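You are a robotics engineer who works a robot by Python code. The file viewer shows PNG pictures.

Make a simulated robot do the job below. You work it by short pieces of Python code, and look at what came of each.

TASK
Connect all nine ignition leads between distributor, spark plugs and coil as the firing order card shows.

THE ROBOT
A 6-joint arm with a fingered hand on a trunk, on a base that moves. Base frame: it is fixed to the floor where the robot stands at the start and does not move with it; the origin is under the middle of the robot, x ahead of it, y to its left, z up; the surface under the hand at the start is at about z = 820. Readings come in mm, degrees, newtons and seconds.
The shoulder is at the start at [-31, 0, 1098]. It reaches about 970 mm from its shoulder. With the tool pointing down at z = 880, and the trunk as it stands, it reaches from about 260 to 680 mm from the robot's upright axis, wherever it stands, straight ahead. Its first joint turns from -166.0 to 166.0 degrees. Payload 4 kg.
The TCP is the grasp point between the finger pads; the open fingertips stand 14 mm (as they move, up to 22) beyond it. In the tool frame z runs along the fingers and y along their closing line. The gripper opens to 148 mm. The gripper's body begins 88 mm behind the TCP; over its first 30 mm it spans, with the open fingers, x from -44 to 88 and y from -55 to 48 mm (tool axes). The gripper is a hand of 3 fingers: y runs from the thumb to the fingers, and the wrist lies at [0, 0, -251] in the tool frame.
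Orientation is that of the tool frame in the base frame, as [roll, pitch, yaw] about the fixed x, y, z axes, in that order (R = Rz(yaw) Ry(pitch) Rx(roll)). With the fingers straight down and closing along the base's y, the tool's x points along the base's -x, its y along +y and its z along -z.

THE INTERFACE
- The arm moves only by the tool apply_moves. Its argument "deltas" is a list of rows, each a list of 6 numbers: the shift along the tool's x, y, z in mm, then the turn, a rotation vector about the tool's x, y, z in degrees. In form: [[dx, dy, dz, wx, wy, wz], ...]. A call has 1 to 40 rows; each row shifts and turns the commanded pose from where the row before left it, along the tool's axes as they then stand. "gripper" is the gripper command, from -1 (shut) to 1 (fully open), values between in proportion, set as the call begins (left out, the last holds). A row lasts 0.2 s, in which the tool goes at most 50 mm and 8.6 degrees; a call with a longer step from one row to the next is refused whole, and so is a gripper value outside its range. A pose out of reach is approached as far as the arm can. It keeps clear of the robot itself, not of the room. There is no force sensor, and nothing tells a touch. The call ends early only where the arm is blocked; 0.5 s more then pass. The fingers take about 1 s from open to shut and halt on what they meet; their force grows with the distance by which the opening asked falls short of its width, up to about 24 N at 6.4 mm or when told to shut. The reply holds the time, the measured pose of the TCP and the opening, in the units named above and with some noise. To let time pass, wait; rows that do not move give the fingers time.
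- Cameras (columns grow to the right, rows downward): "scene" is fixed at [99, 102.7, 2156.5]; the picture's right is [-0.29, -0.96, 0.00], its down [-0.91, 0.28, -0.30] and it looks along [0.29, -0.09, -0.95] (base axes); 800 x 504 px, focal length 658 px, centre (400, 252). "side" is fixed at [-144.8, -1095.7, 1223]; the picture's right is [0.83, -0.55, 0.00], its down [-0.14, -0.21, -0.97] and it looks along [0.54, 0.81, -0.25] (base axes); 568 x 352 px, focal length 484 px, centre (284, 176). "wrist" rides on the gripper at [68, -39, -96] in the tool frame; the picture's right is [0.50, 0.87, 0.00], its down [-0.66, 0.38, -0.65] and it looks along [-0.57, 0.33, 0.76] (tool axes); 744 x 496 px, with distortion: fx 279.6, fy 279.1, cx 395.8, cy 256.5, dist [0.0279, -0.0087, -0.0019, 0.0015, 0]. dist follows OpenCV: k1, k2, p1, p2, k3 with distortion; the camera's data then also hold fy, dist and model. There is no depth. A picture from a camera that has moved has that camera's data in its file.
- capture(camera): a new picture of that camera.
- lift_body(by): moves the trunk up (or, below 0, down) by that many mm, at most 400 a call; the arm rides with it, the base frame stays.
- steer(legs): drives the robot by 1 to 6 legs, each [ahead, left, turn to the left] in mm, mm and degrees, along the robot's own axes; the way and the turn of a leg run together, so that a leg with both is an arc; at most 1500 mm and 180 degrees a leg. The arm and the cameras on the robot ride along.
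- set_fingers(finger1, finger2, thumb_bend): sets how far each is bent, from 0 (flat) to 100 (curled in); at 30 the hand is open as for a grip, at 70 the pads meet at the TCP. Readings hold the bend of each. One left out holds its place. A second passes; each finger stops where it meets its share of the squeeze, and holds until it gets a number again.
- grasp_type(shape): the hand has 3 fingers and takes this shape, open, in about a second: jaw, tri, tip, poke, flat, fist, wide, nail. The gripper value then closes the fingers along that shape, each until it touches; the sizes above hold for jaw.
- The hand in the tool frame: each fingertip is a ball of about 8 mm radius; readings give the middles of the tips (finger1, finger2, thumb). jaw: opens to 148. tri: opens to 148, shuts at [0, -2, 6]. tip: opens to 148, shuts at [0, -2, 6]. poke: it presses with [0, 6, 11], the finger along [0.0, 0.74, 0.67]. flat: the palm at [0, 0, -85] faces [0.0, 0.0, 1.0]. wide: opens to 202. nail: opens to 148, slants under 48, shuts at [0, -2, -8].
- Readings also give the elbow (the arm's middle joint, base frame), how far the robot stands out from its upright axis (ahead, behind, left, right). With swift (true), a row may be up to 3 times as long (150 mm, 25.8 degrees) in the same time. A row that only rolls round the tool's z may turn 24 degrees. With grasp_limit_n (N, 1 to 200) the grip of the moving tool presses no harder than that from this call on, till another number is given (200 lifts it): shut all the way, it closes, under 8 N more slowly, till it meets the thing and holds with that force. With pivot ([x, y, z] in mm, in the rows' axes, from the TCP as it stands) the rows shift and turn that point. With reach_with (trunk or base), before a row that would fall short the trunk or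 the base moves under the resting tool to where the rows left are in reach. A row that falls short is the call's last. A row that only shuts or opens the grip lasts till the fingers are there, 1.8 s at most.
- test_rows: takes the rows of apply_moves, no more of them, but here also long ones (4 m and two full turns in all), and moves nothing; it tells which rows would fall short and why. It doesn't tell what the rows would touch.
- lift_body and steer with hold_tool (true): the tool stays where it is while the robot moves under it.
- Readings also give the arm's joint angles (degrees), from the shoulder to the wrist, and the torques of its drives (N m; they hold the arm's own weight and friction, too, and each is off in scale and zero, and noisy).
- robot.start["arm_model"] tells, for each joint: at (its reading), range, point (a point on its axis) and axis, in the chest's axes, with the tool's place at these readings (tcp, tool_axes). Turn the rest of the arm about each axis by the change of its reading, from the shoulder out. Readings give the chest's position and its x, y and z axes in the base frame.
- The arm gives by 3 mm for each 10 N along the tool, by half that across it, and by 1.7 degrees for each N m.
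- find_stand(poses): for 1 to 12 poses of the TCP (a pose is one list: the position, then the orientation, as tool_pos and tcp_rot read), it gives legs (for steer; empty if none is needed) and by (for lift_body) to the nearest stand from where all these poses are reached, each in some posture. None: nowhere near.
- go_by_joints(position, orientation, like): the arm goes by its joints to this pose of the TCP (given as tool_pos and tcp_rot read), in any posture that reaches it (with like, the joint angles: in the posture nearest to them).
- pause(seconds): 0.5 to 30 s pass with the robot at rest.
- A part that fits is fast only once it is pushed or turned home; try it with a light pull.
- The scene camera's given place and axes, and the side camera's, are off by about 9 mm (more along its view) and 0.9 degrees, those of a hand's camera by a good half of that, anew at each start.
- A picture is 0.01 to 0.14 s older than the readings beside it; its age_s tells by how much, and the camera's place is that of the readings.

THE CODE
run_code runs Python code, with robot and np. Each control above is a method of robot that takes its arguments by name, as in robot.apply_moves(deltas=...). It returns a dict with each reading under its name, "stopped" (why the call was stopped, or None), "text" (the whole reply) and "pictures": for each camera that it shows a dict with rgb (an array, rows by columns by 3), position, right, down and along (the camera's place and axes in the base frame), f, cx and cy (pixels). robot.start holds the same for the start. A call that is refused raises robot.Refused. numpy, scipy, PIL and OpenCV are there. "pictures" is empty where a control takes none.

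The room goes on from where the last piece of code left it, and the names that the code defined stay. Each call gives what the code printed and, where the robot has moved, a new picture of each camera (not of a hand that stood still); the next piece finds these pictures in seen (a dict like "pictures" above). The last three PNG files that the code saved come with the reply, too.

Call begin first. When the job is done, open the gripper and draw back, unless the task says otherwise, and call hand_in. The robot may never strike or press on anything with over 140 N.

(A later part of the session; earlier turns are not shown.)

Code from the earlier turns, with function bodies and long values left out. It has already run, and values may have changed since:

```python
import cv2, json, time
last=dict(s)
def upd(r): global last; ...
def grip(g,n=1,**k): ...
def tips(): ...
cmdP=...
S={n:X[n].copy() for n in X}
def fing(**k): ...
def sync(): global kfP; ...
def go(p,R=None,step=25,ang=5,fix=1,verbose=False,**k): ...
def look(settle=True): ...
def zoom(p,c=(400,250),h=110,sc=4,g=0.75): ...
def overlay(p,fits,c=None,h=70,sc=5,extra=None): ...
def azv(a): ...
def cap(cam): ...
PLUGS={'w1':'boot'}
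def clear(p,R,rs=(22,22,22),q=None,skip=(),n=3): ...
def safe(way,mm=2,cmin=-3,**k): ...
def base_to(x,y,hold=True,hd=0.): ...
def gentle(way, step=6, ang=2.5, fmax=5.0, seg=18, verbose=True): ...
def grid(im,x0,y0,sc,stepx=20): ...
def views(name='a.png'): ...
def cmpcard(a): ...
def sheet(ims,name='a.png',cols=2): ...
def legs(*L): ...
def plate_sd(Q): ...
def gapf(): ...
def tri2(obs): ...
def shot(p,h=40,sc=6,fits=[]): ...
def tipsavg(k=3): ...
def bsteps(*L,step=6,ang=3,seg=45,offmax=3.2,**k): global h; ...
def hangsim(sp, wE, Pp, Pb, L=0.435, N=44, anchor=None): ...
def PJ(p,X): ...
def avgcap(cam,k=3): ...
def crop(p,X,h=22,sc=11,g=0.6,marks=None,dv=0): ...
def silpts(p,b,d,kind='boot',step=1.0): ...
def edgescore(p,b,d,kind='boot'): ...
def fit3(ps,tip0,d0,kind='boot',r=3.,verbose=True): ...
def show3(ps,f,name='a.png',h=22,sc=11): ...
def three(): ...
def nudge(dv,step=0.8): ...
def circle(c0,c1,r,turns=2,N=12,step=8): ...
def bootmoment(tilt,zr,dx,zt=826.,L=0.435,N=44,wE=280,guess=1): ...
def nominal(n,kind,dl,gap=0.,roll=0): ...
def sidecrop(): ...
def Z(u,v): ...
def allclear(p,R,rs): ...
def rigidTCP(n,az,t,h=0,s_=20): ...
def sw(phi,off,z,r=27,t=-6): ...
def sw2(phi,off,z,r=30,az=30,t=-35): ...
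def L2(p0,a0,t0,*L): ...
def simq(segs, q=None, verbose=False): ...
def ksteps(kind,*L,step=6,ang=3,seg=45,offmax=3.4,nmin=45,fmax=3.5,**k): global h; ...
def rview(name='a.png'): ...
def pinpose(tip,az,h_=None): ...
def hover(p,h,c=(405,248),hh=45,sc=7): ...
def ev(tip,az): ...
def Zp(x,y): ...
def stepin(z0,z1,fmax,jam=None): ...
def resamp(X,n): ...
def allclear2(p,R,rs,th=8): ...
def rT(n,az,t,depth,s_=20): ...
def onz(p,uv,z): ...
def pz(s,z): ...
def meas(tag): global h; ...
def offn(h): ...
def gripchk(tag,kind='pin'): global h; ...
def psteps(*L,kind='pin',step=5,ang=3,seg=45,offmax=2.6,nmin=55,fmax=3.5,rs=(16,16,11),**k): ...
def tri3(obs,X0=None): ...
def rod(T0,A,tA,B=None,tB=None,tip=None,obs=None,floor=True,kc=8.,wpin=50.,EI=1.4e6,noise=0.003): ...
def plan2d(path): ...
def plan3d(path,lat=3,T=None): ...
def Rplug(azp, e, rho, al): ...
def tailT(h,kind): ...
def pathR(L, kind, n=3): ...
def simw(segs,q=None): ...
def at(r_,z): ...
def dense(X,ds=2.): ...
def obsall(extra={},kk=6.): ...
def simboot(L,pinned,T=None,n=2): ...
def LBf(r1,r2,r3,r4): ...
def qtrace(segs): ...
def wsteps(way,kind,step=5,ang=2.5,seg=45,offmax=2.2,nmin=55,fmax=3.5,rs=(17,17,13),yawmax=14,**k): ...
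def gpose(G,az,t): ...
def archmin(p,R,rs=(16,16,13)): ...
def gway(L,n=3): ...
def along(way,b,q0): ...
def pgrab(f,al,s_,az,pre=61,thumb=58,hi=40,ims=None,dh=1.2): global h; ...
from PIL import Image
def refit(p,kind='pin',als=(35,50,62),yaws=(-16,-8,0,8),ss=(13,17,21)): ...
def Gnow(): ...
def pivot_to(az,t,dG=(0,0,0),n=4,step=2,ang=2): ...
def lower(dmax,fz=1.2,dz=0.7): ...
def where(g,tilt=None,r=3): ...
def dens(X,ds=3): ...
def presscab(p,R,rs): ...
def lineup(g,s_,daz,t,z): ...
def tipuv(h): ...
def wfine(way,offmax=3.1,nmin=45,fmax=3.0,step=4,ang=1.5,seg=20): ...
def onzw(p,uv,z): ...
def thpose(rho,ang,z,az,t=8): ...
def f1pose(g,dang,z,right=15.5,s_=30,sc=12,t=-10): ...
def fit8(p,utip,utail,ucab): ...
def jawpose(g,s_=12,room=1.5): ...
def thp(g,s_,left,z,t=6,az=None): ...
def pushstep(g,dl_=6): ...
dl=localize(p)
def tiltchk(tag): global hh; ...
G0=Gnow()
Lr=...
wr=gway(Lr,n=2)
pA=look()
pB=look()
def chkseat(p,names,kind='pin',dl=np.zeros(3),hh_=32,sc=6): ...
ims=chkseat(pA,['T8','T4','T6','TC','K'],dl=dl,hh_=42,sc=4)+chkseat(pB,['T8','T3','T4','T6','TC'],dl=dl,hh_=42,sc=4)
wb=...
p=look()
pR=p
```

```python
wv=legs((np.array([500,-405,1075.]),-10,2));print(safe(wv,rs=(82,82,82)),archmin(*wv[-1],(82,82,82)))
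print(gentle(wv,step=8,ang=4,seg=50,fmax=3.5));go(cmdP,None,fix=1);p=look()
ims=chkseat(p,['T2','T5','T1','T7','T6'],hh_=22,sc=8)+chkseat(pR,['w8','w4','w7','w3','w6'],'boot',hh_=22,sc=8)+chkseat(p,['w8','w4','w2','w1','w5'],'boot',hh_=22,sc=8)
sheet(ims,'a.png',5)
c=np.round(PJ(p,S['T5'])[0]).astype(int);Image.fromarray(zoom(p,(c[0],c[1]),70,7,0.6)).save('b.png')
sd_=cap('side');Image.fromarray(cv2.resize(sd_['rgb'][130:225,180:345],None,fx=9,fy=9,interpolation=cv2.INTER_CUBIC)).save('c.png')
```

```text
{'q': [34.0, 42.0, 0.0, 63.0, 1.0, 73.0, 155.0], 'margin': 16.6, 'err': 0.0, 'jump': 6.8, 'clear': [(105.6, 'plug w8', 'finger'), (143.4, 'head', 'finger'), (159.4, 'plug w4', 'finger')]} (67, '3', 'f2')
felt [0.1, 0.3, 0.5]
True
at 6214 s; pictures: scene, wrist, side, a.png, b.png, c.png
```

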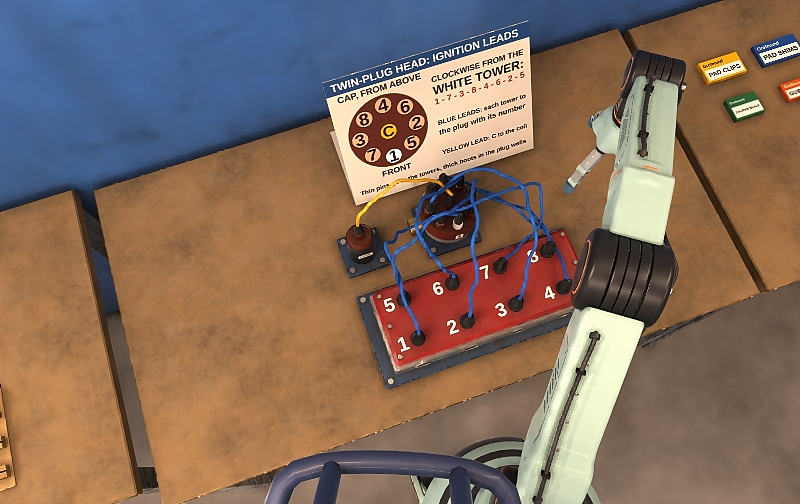

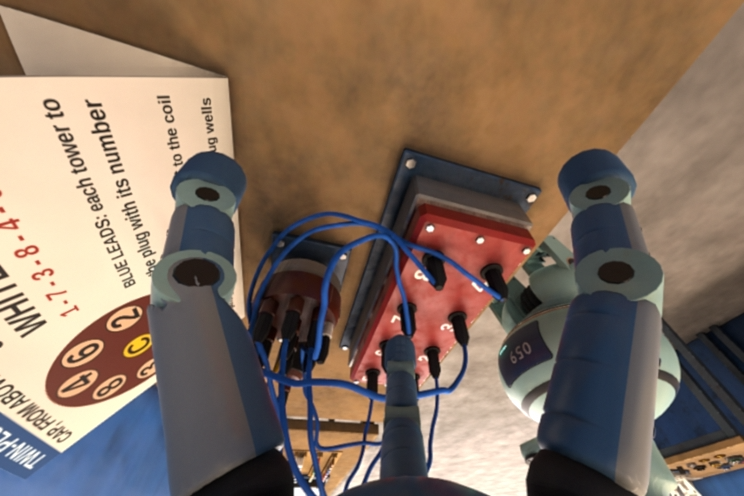

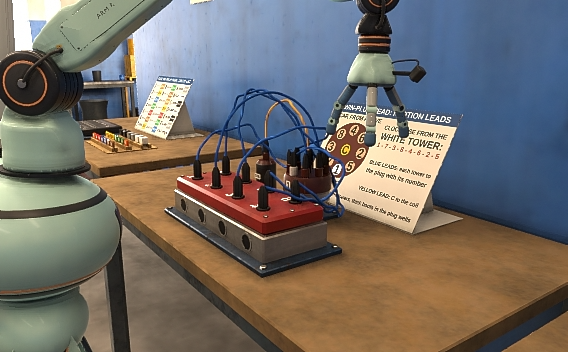

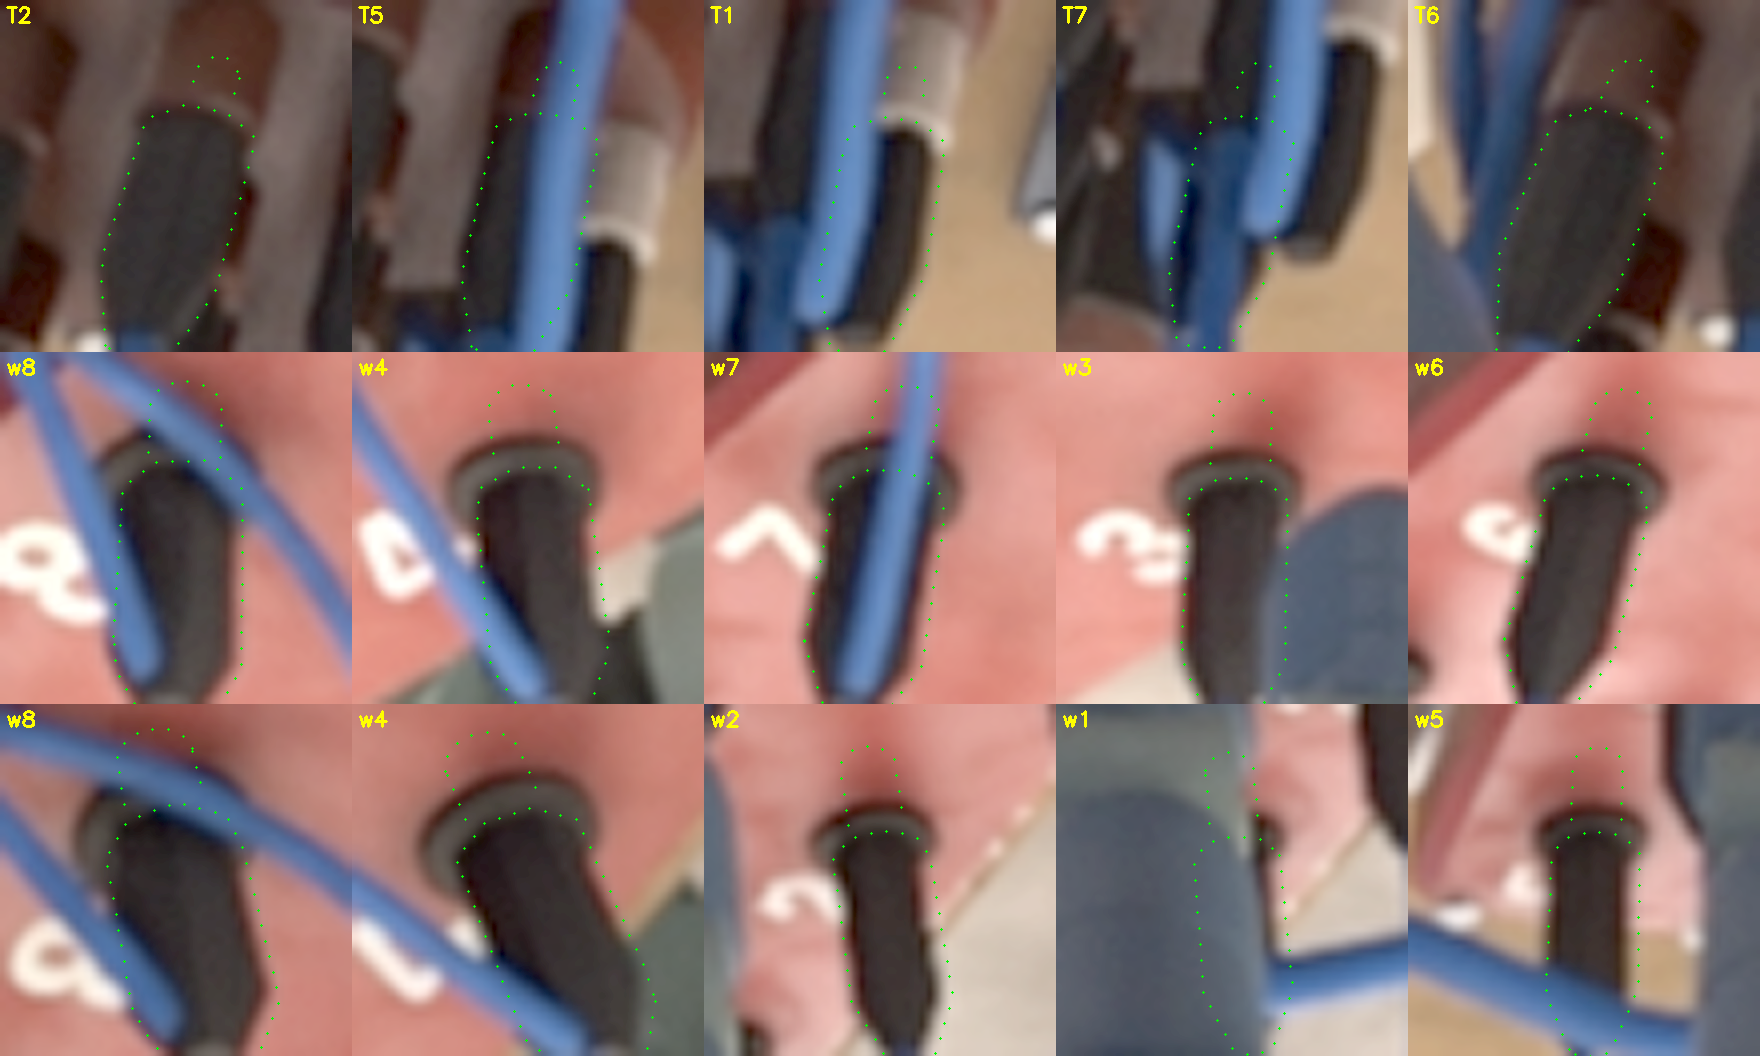

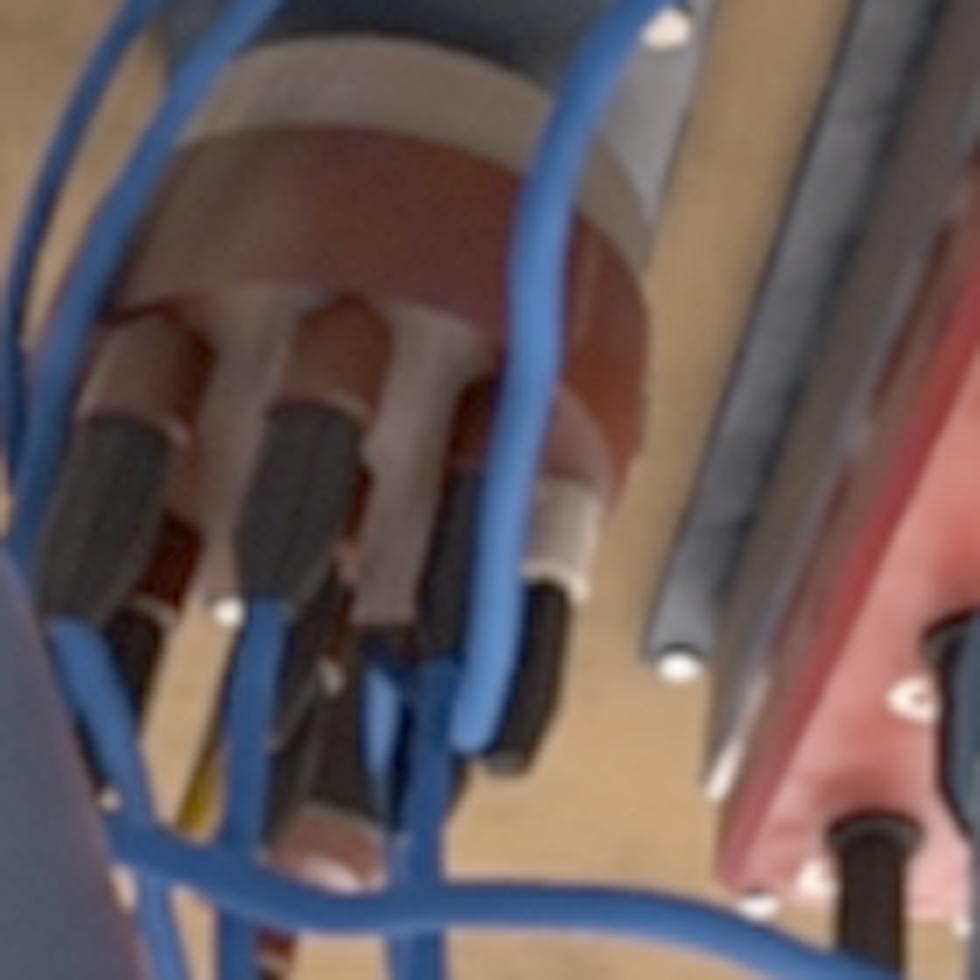

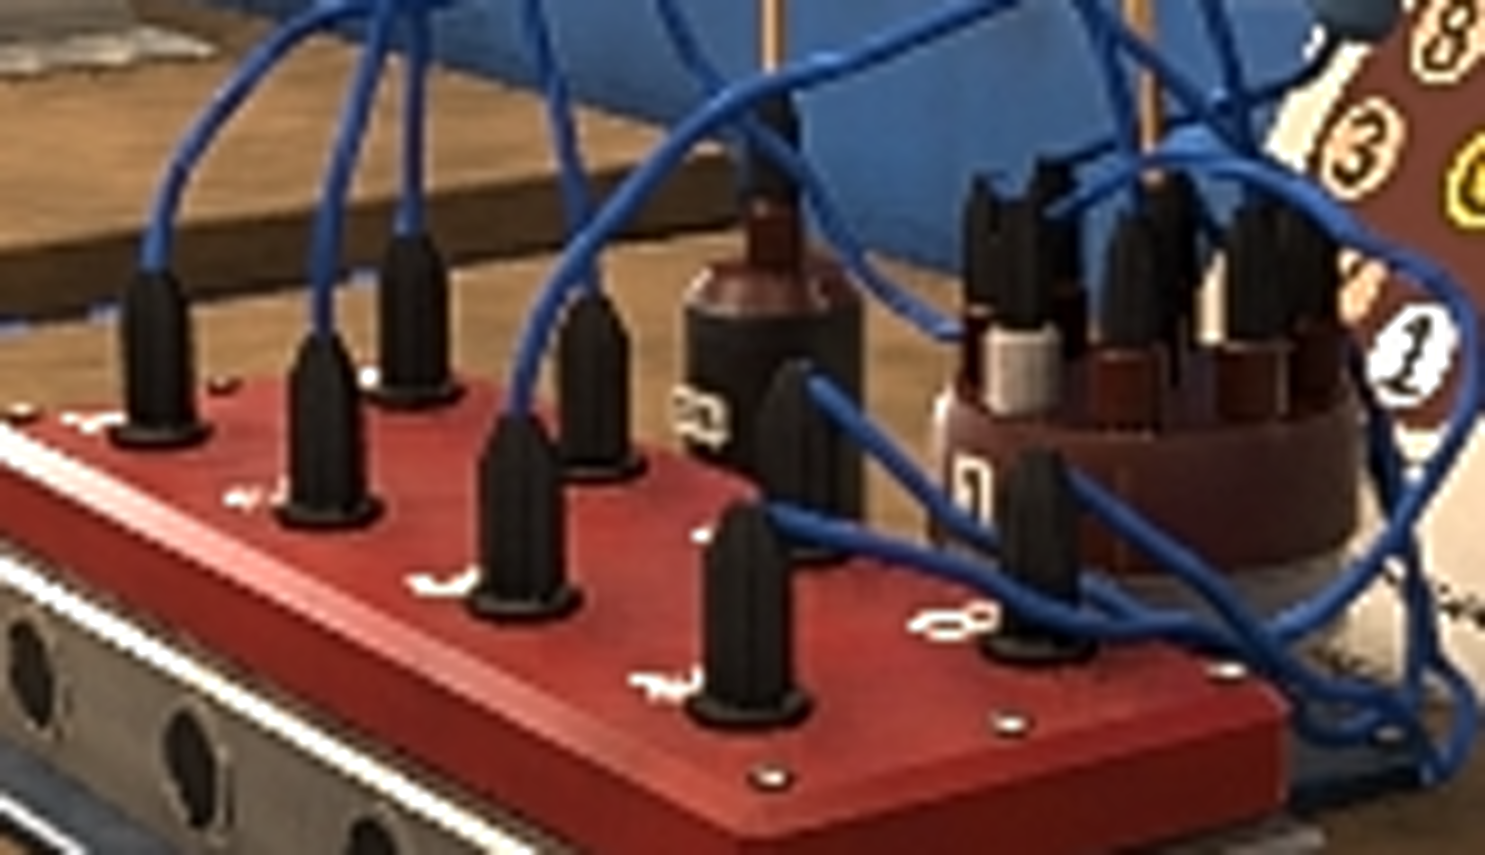

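```python
wv=legs((np.array([470,-460,1100.]),15,0),(np.array([400,-520,1130.]),20,0));print(safe(wv,rs=(82,82,82)),archmin(*wv[-1],(82,82,82)))
print(gentle(wv,step=12,ang=4,seg=60,fmax=3.5))
s1=cap('side');upd(robot.pause(seconds=8));s2=cap('side');sc_=cap('scene')
print('card',cmpcard(sc_),'side change',np.abs(cv2.GaussianBlur(s1['rgb'].astype(np.float32),(0,0),1)-cv2.GaussianBlur(s2['rgb'].astype(np.float32),(0,0),1))[80:230,180:350].max())
print(last['bend'], last.get('opening'))
sheet([robot.start['pictures']['scene']['rgb'],sc_['rgb']],'a.png',2)
Image.fromarray(cv2.resize(sc_['rgb'][150:370,330:600],None,fx=5,fy=5,interpolation=cv2.INTER_CUBIC)).save('b.png')
```

```text
{'q': [49.0, 40.0, 0.0, 61.0, 3.0, 77.0, 110.0], 'margin': 24.2, 'err': 0.0, 'jump': 7.9, 'clear': [(109.5, 'plug w8', 'finger'), (147.2, 'head', 'finger'), (154.8, 'plug w4', 'finger')]} (219, '4', 'f2')
felt [0.7, 0.5, 0.5, 0.2, 0.2]
True
card [[-0.01, -0.02], [-0.0, 0.01]] side change 17.35756
[30.0, 30.0, 30.0] None
at 6228 s; pictures: scene, wrist, side, a.png, b.png
```

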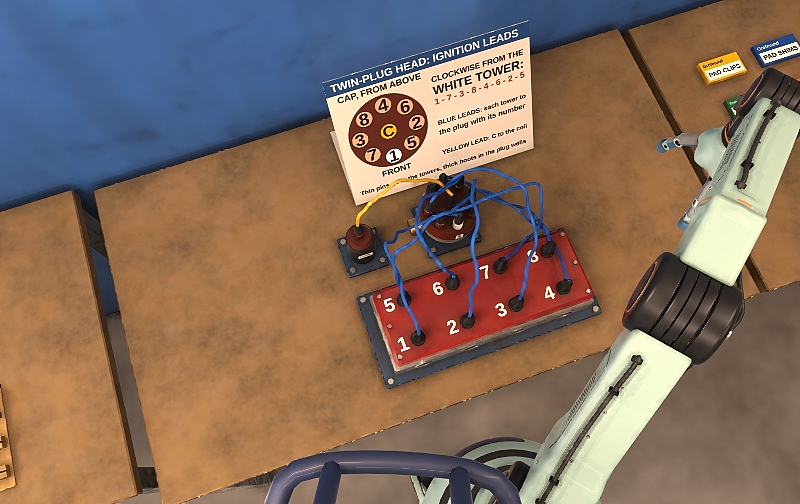

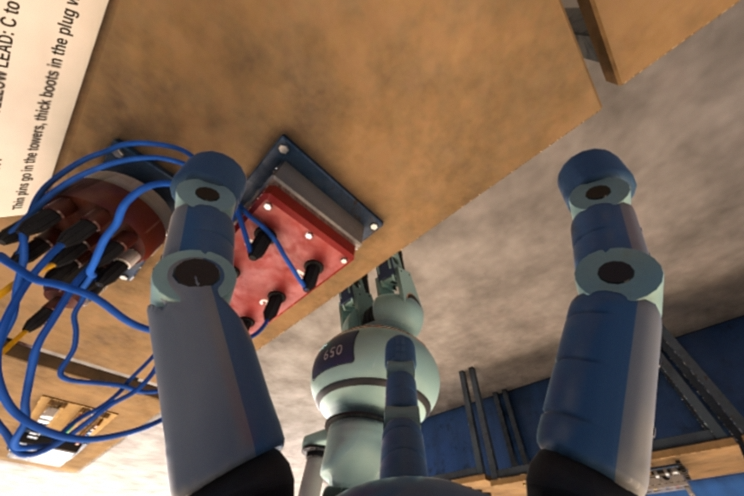

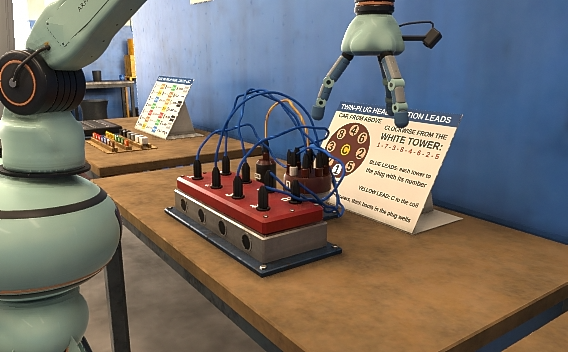

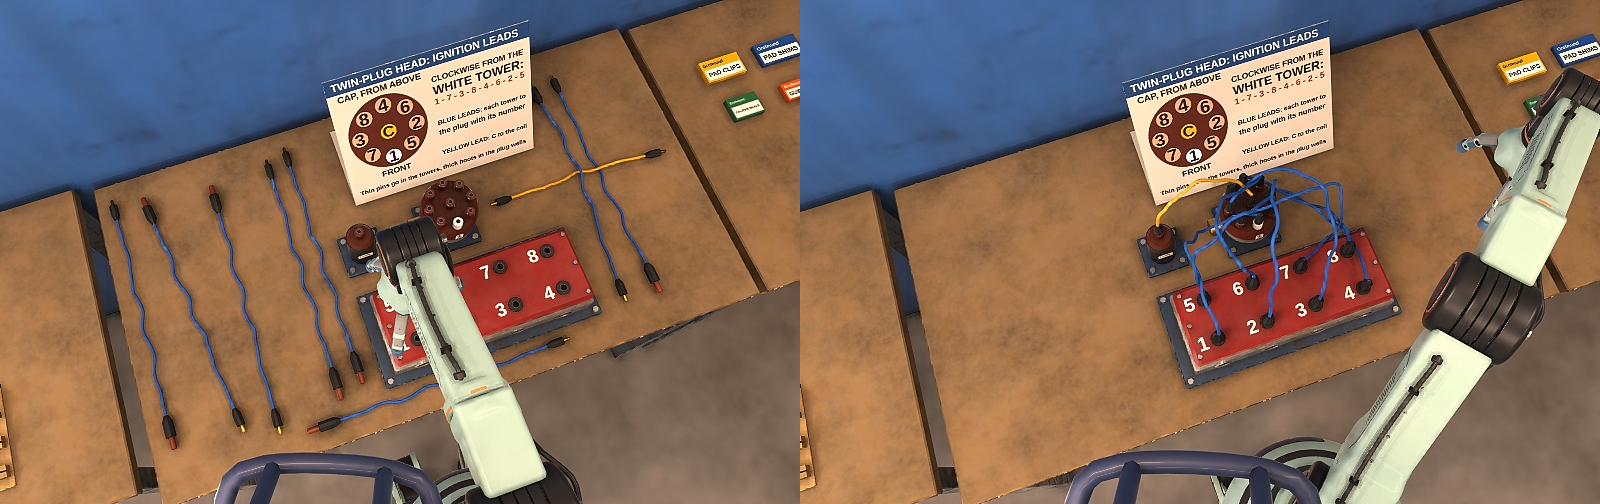

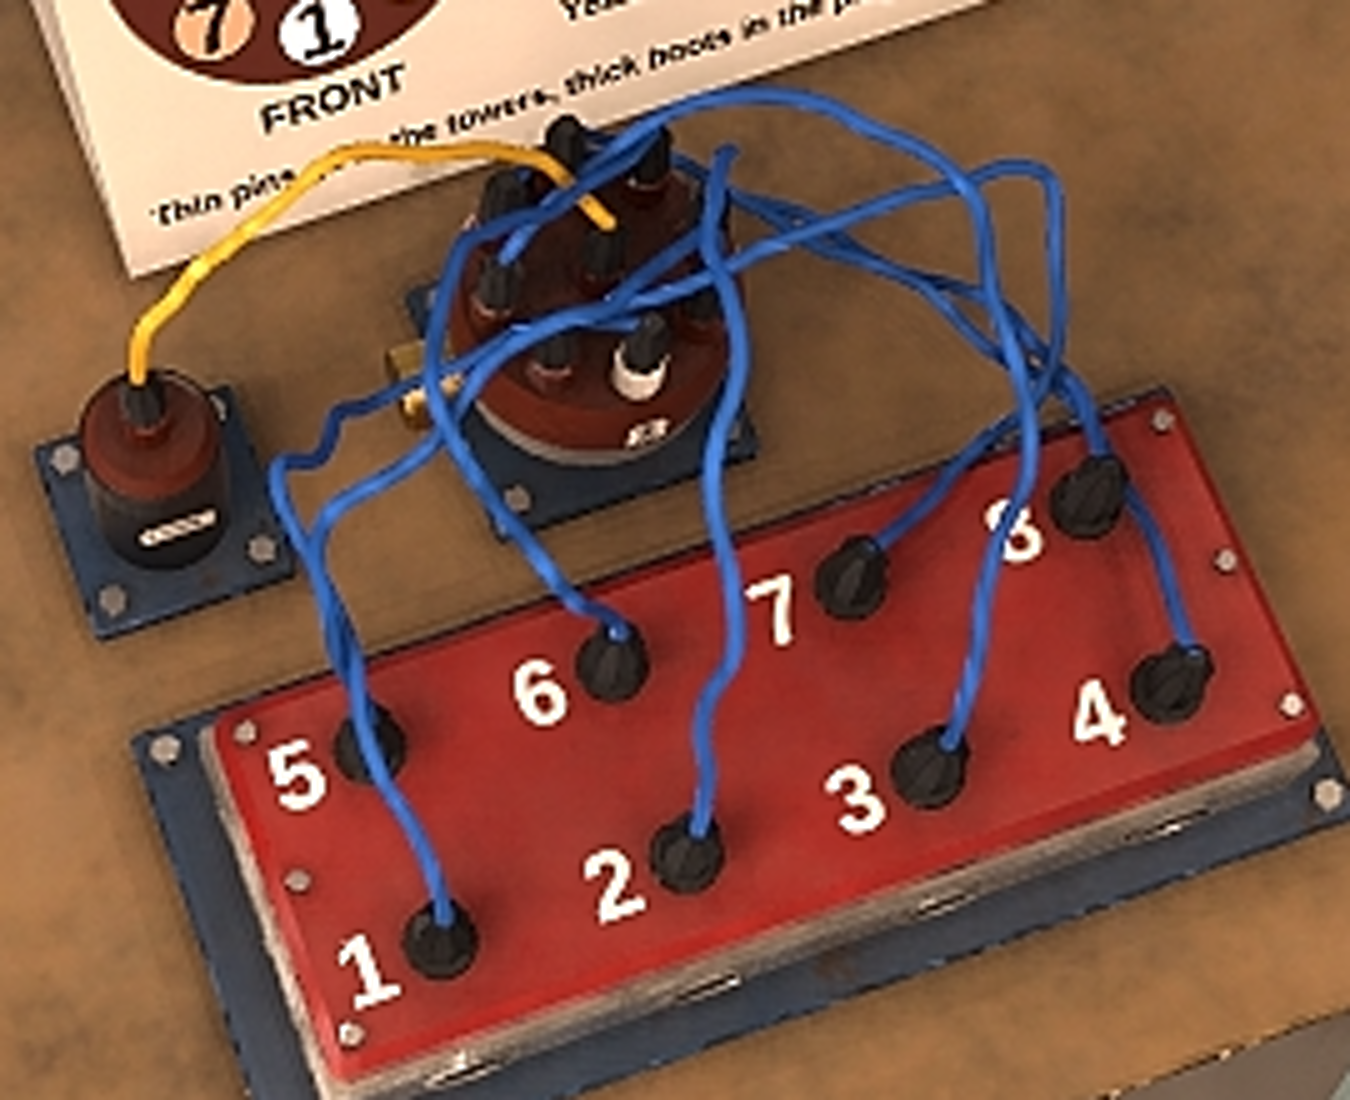

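```python
from PIL import Image
import numpy as np
for cam in ['scene','side']:
    r = robot.capture(camera=cam)
    p = r['pictures'][cam]
    im = Image.fromarray(np.asarray(p['rgb']).astype('uint8'))
    im = im.resize((im.width*2, im.height*2), Image.LANCZOS)
    im.save(f'final_{cam}.png')
print(r['text'][:1200])
```

```text
taken
at 6228 s; pictures: final_scene.png, final_side.png
```

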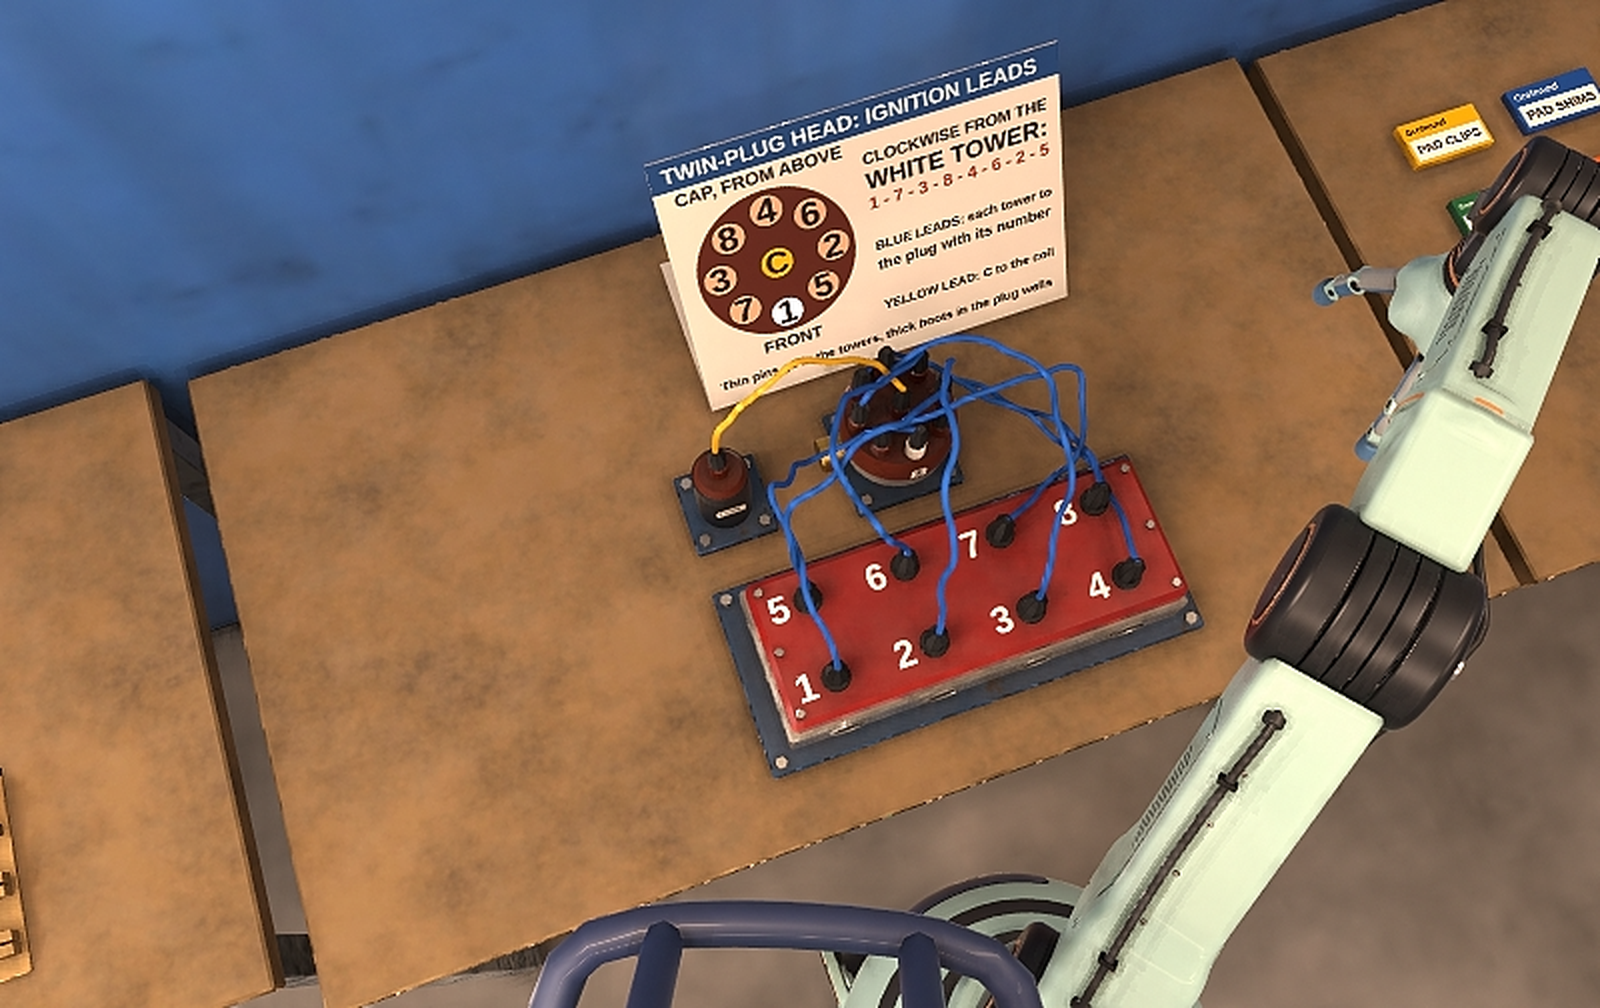

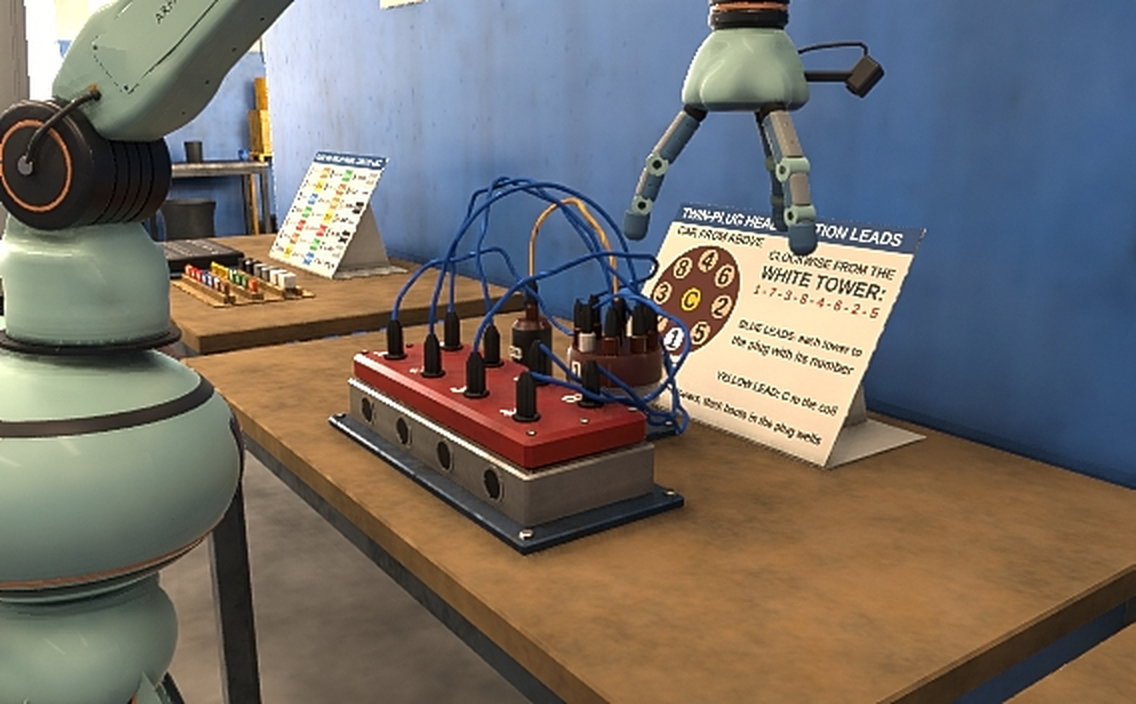

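Request:
hand_in()

```text
Handed in.
```

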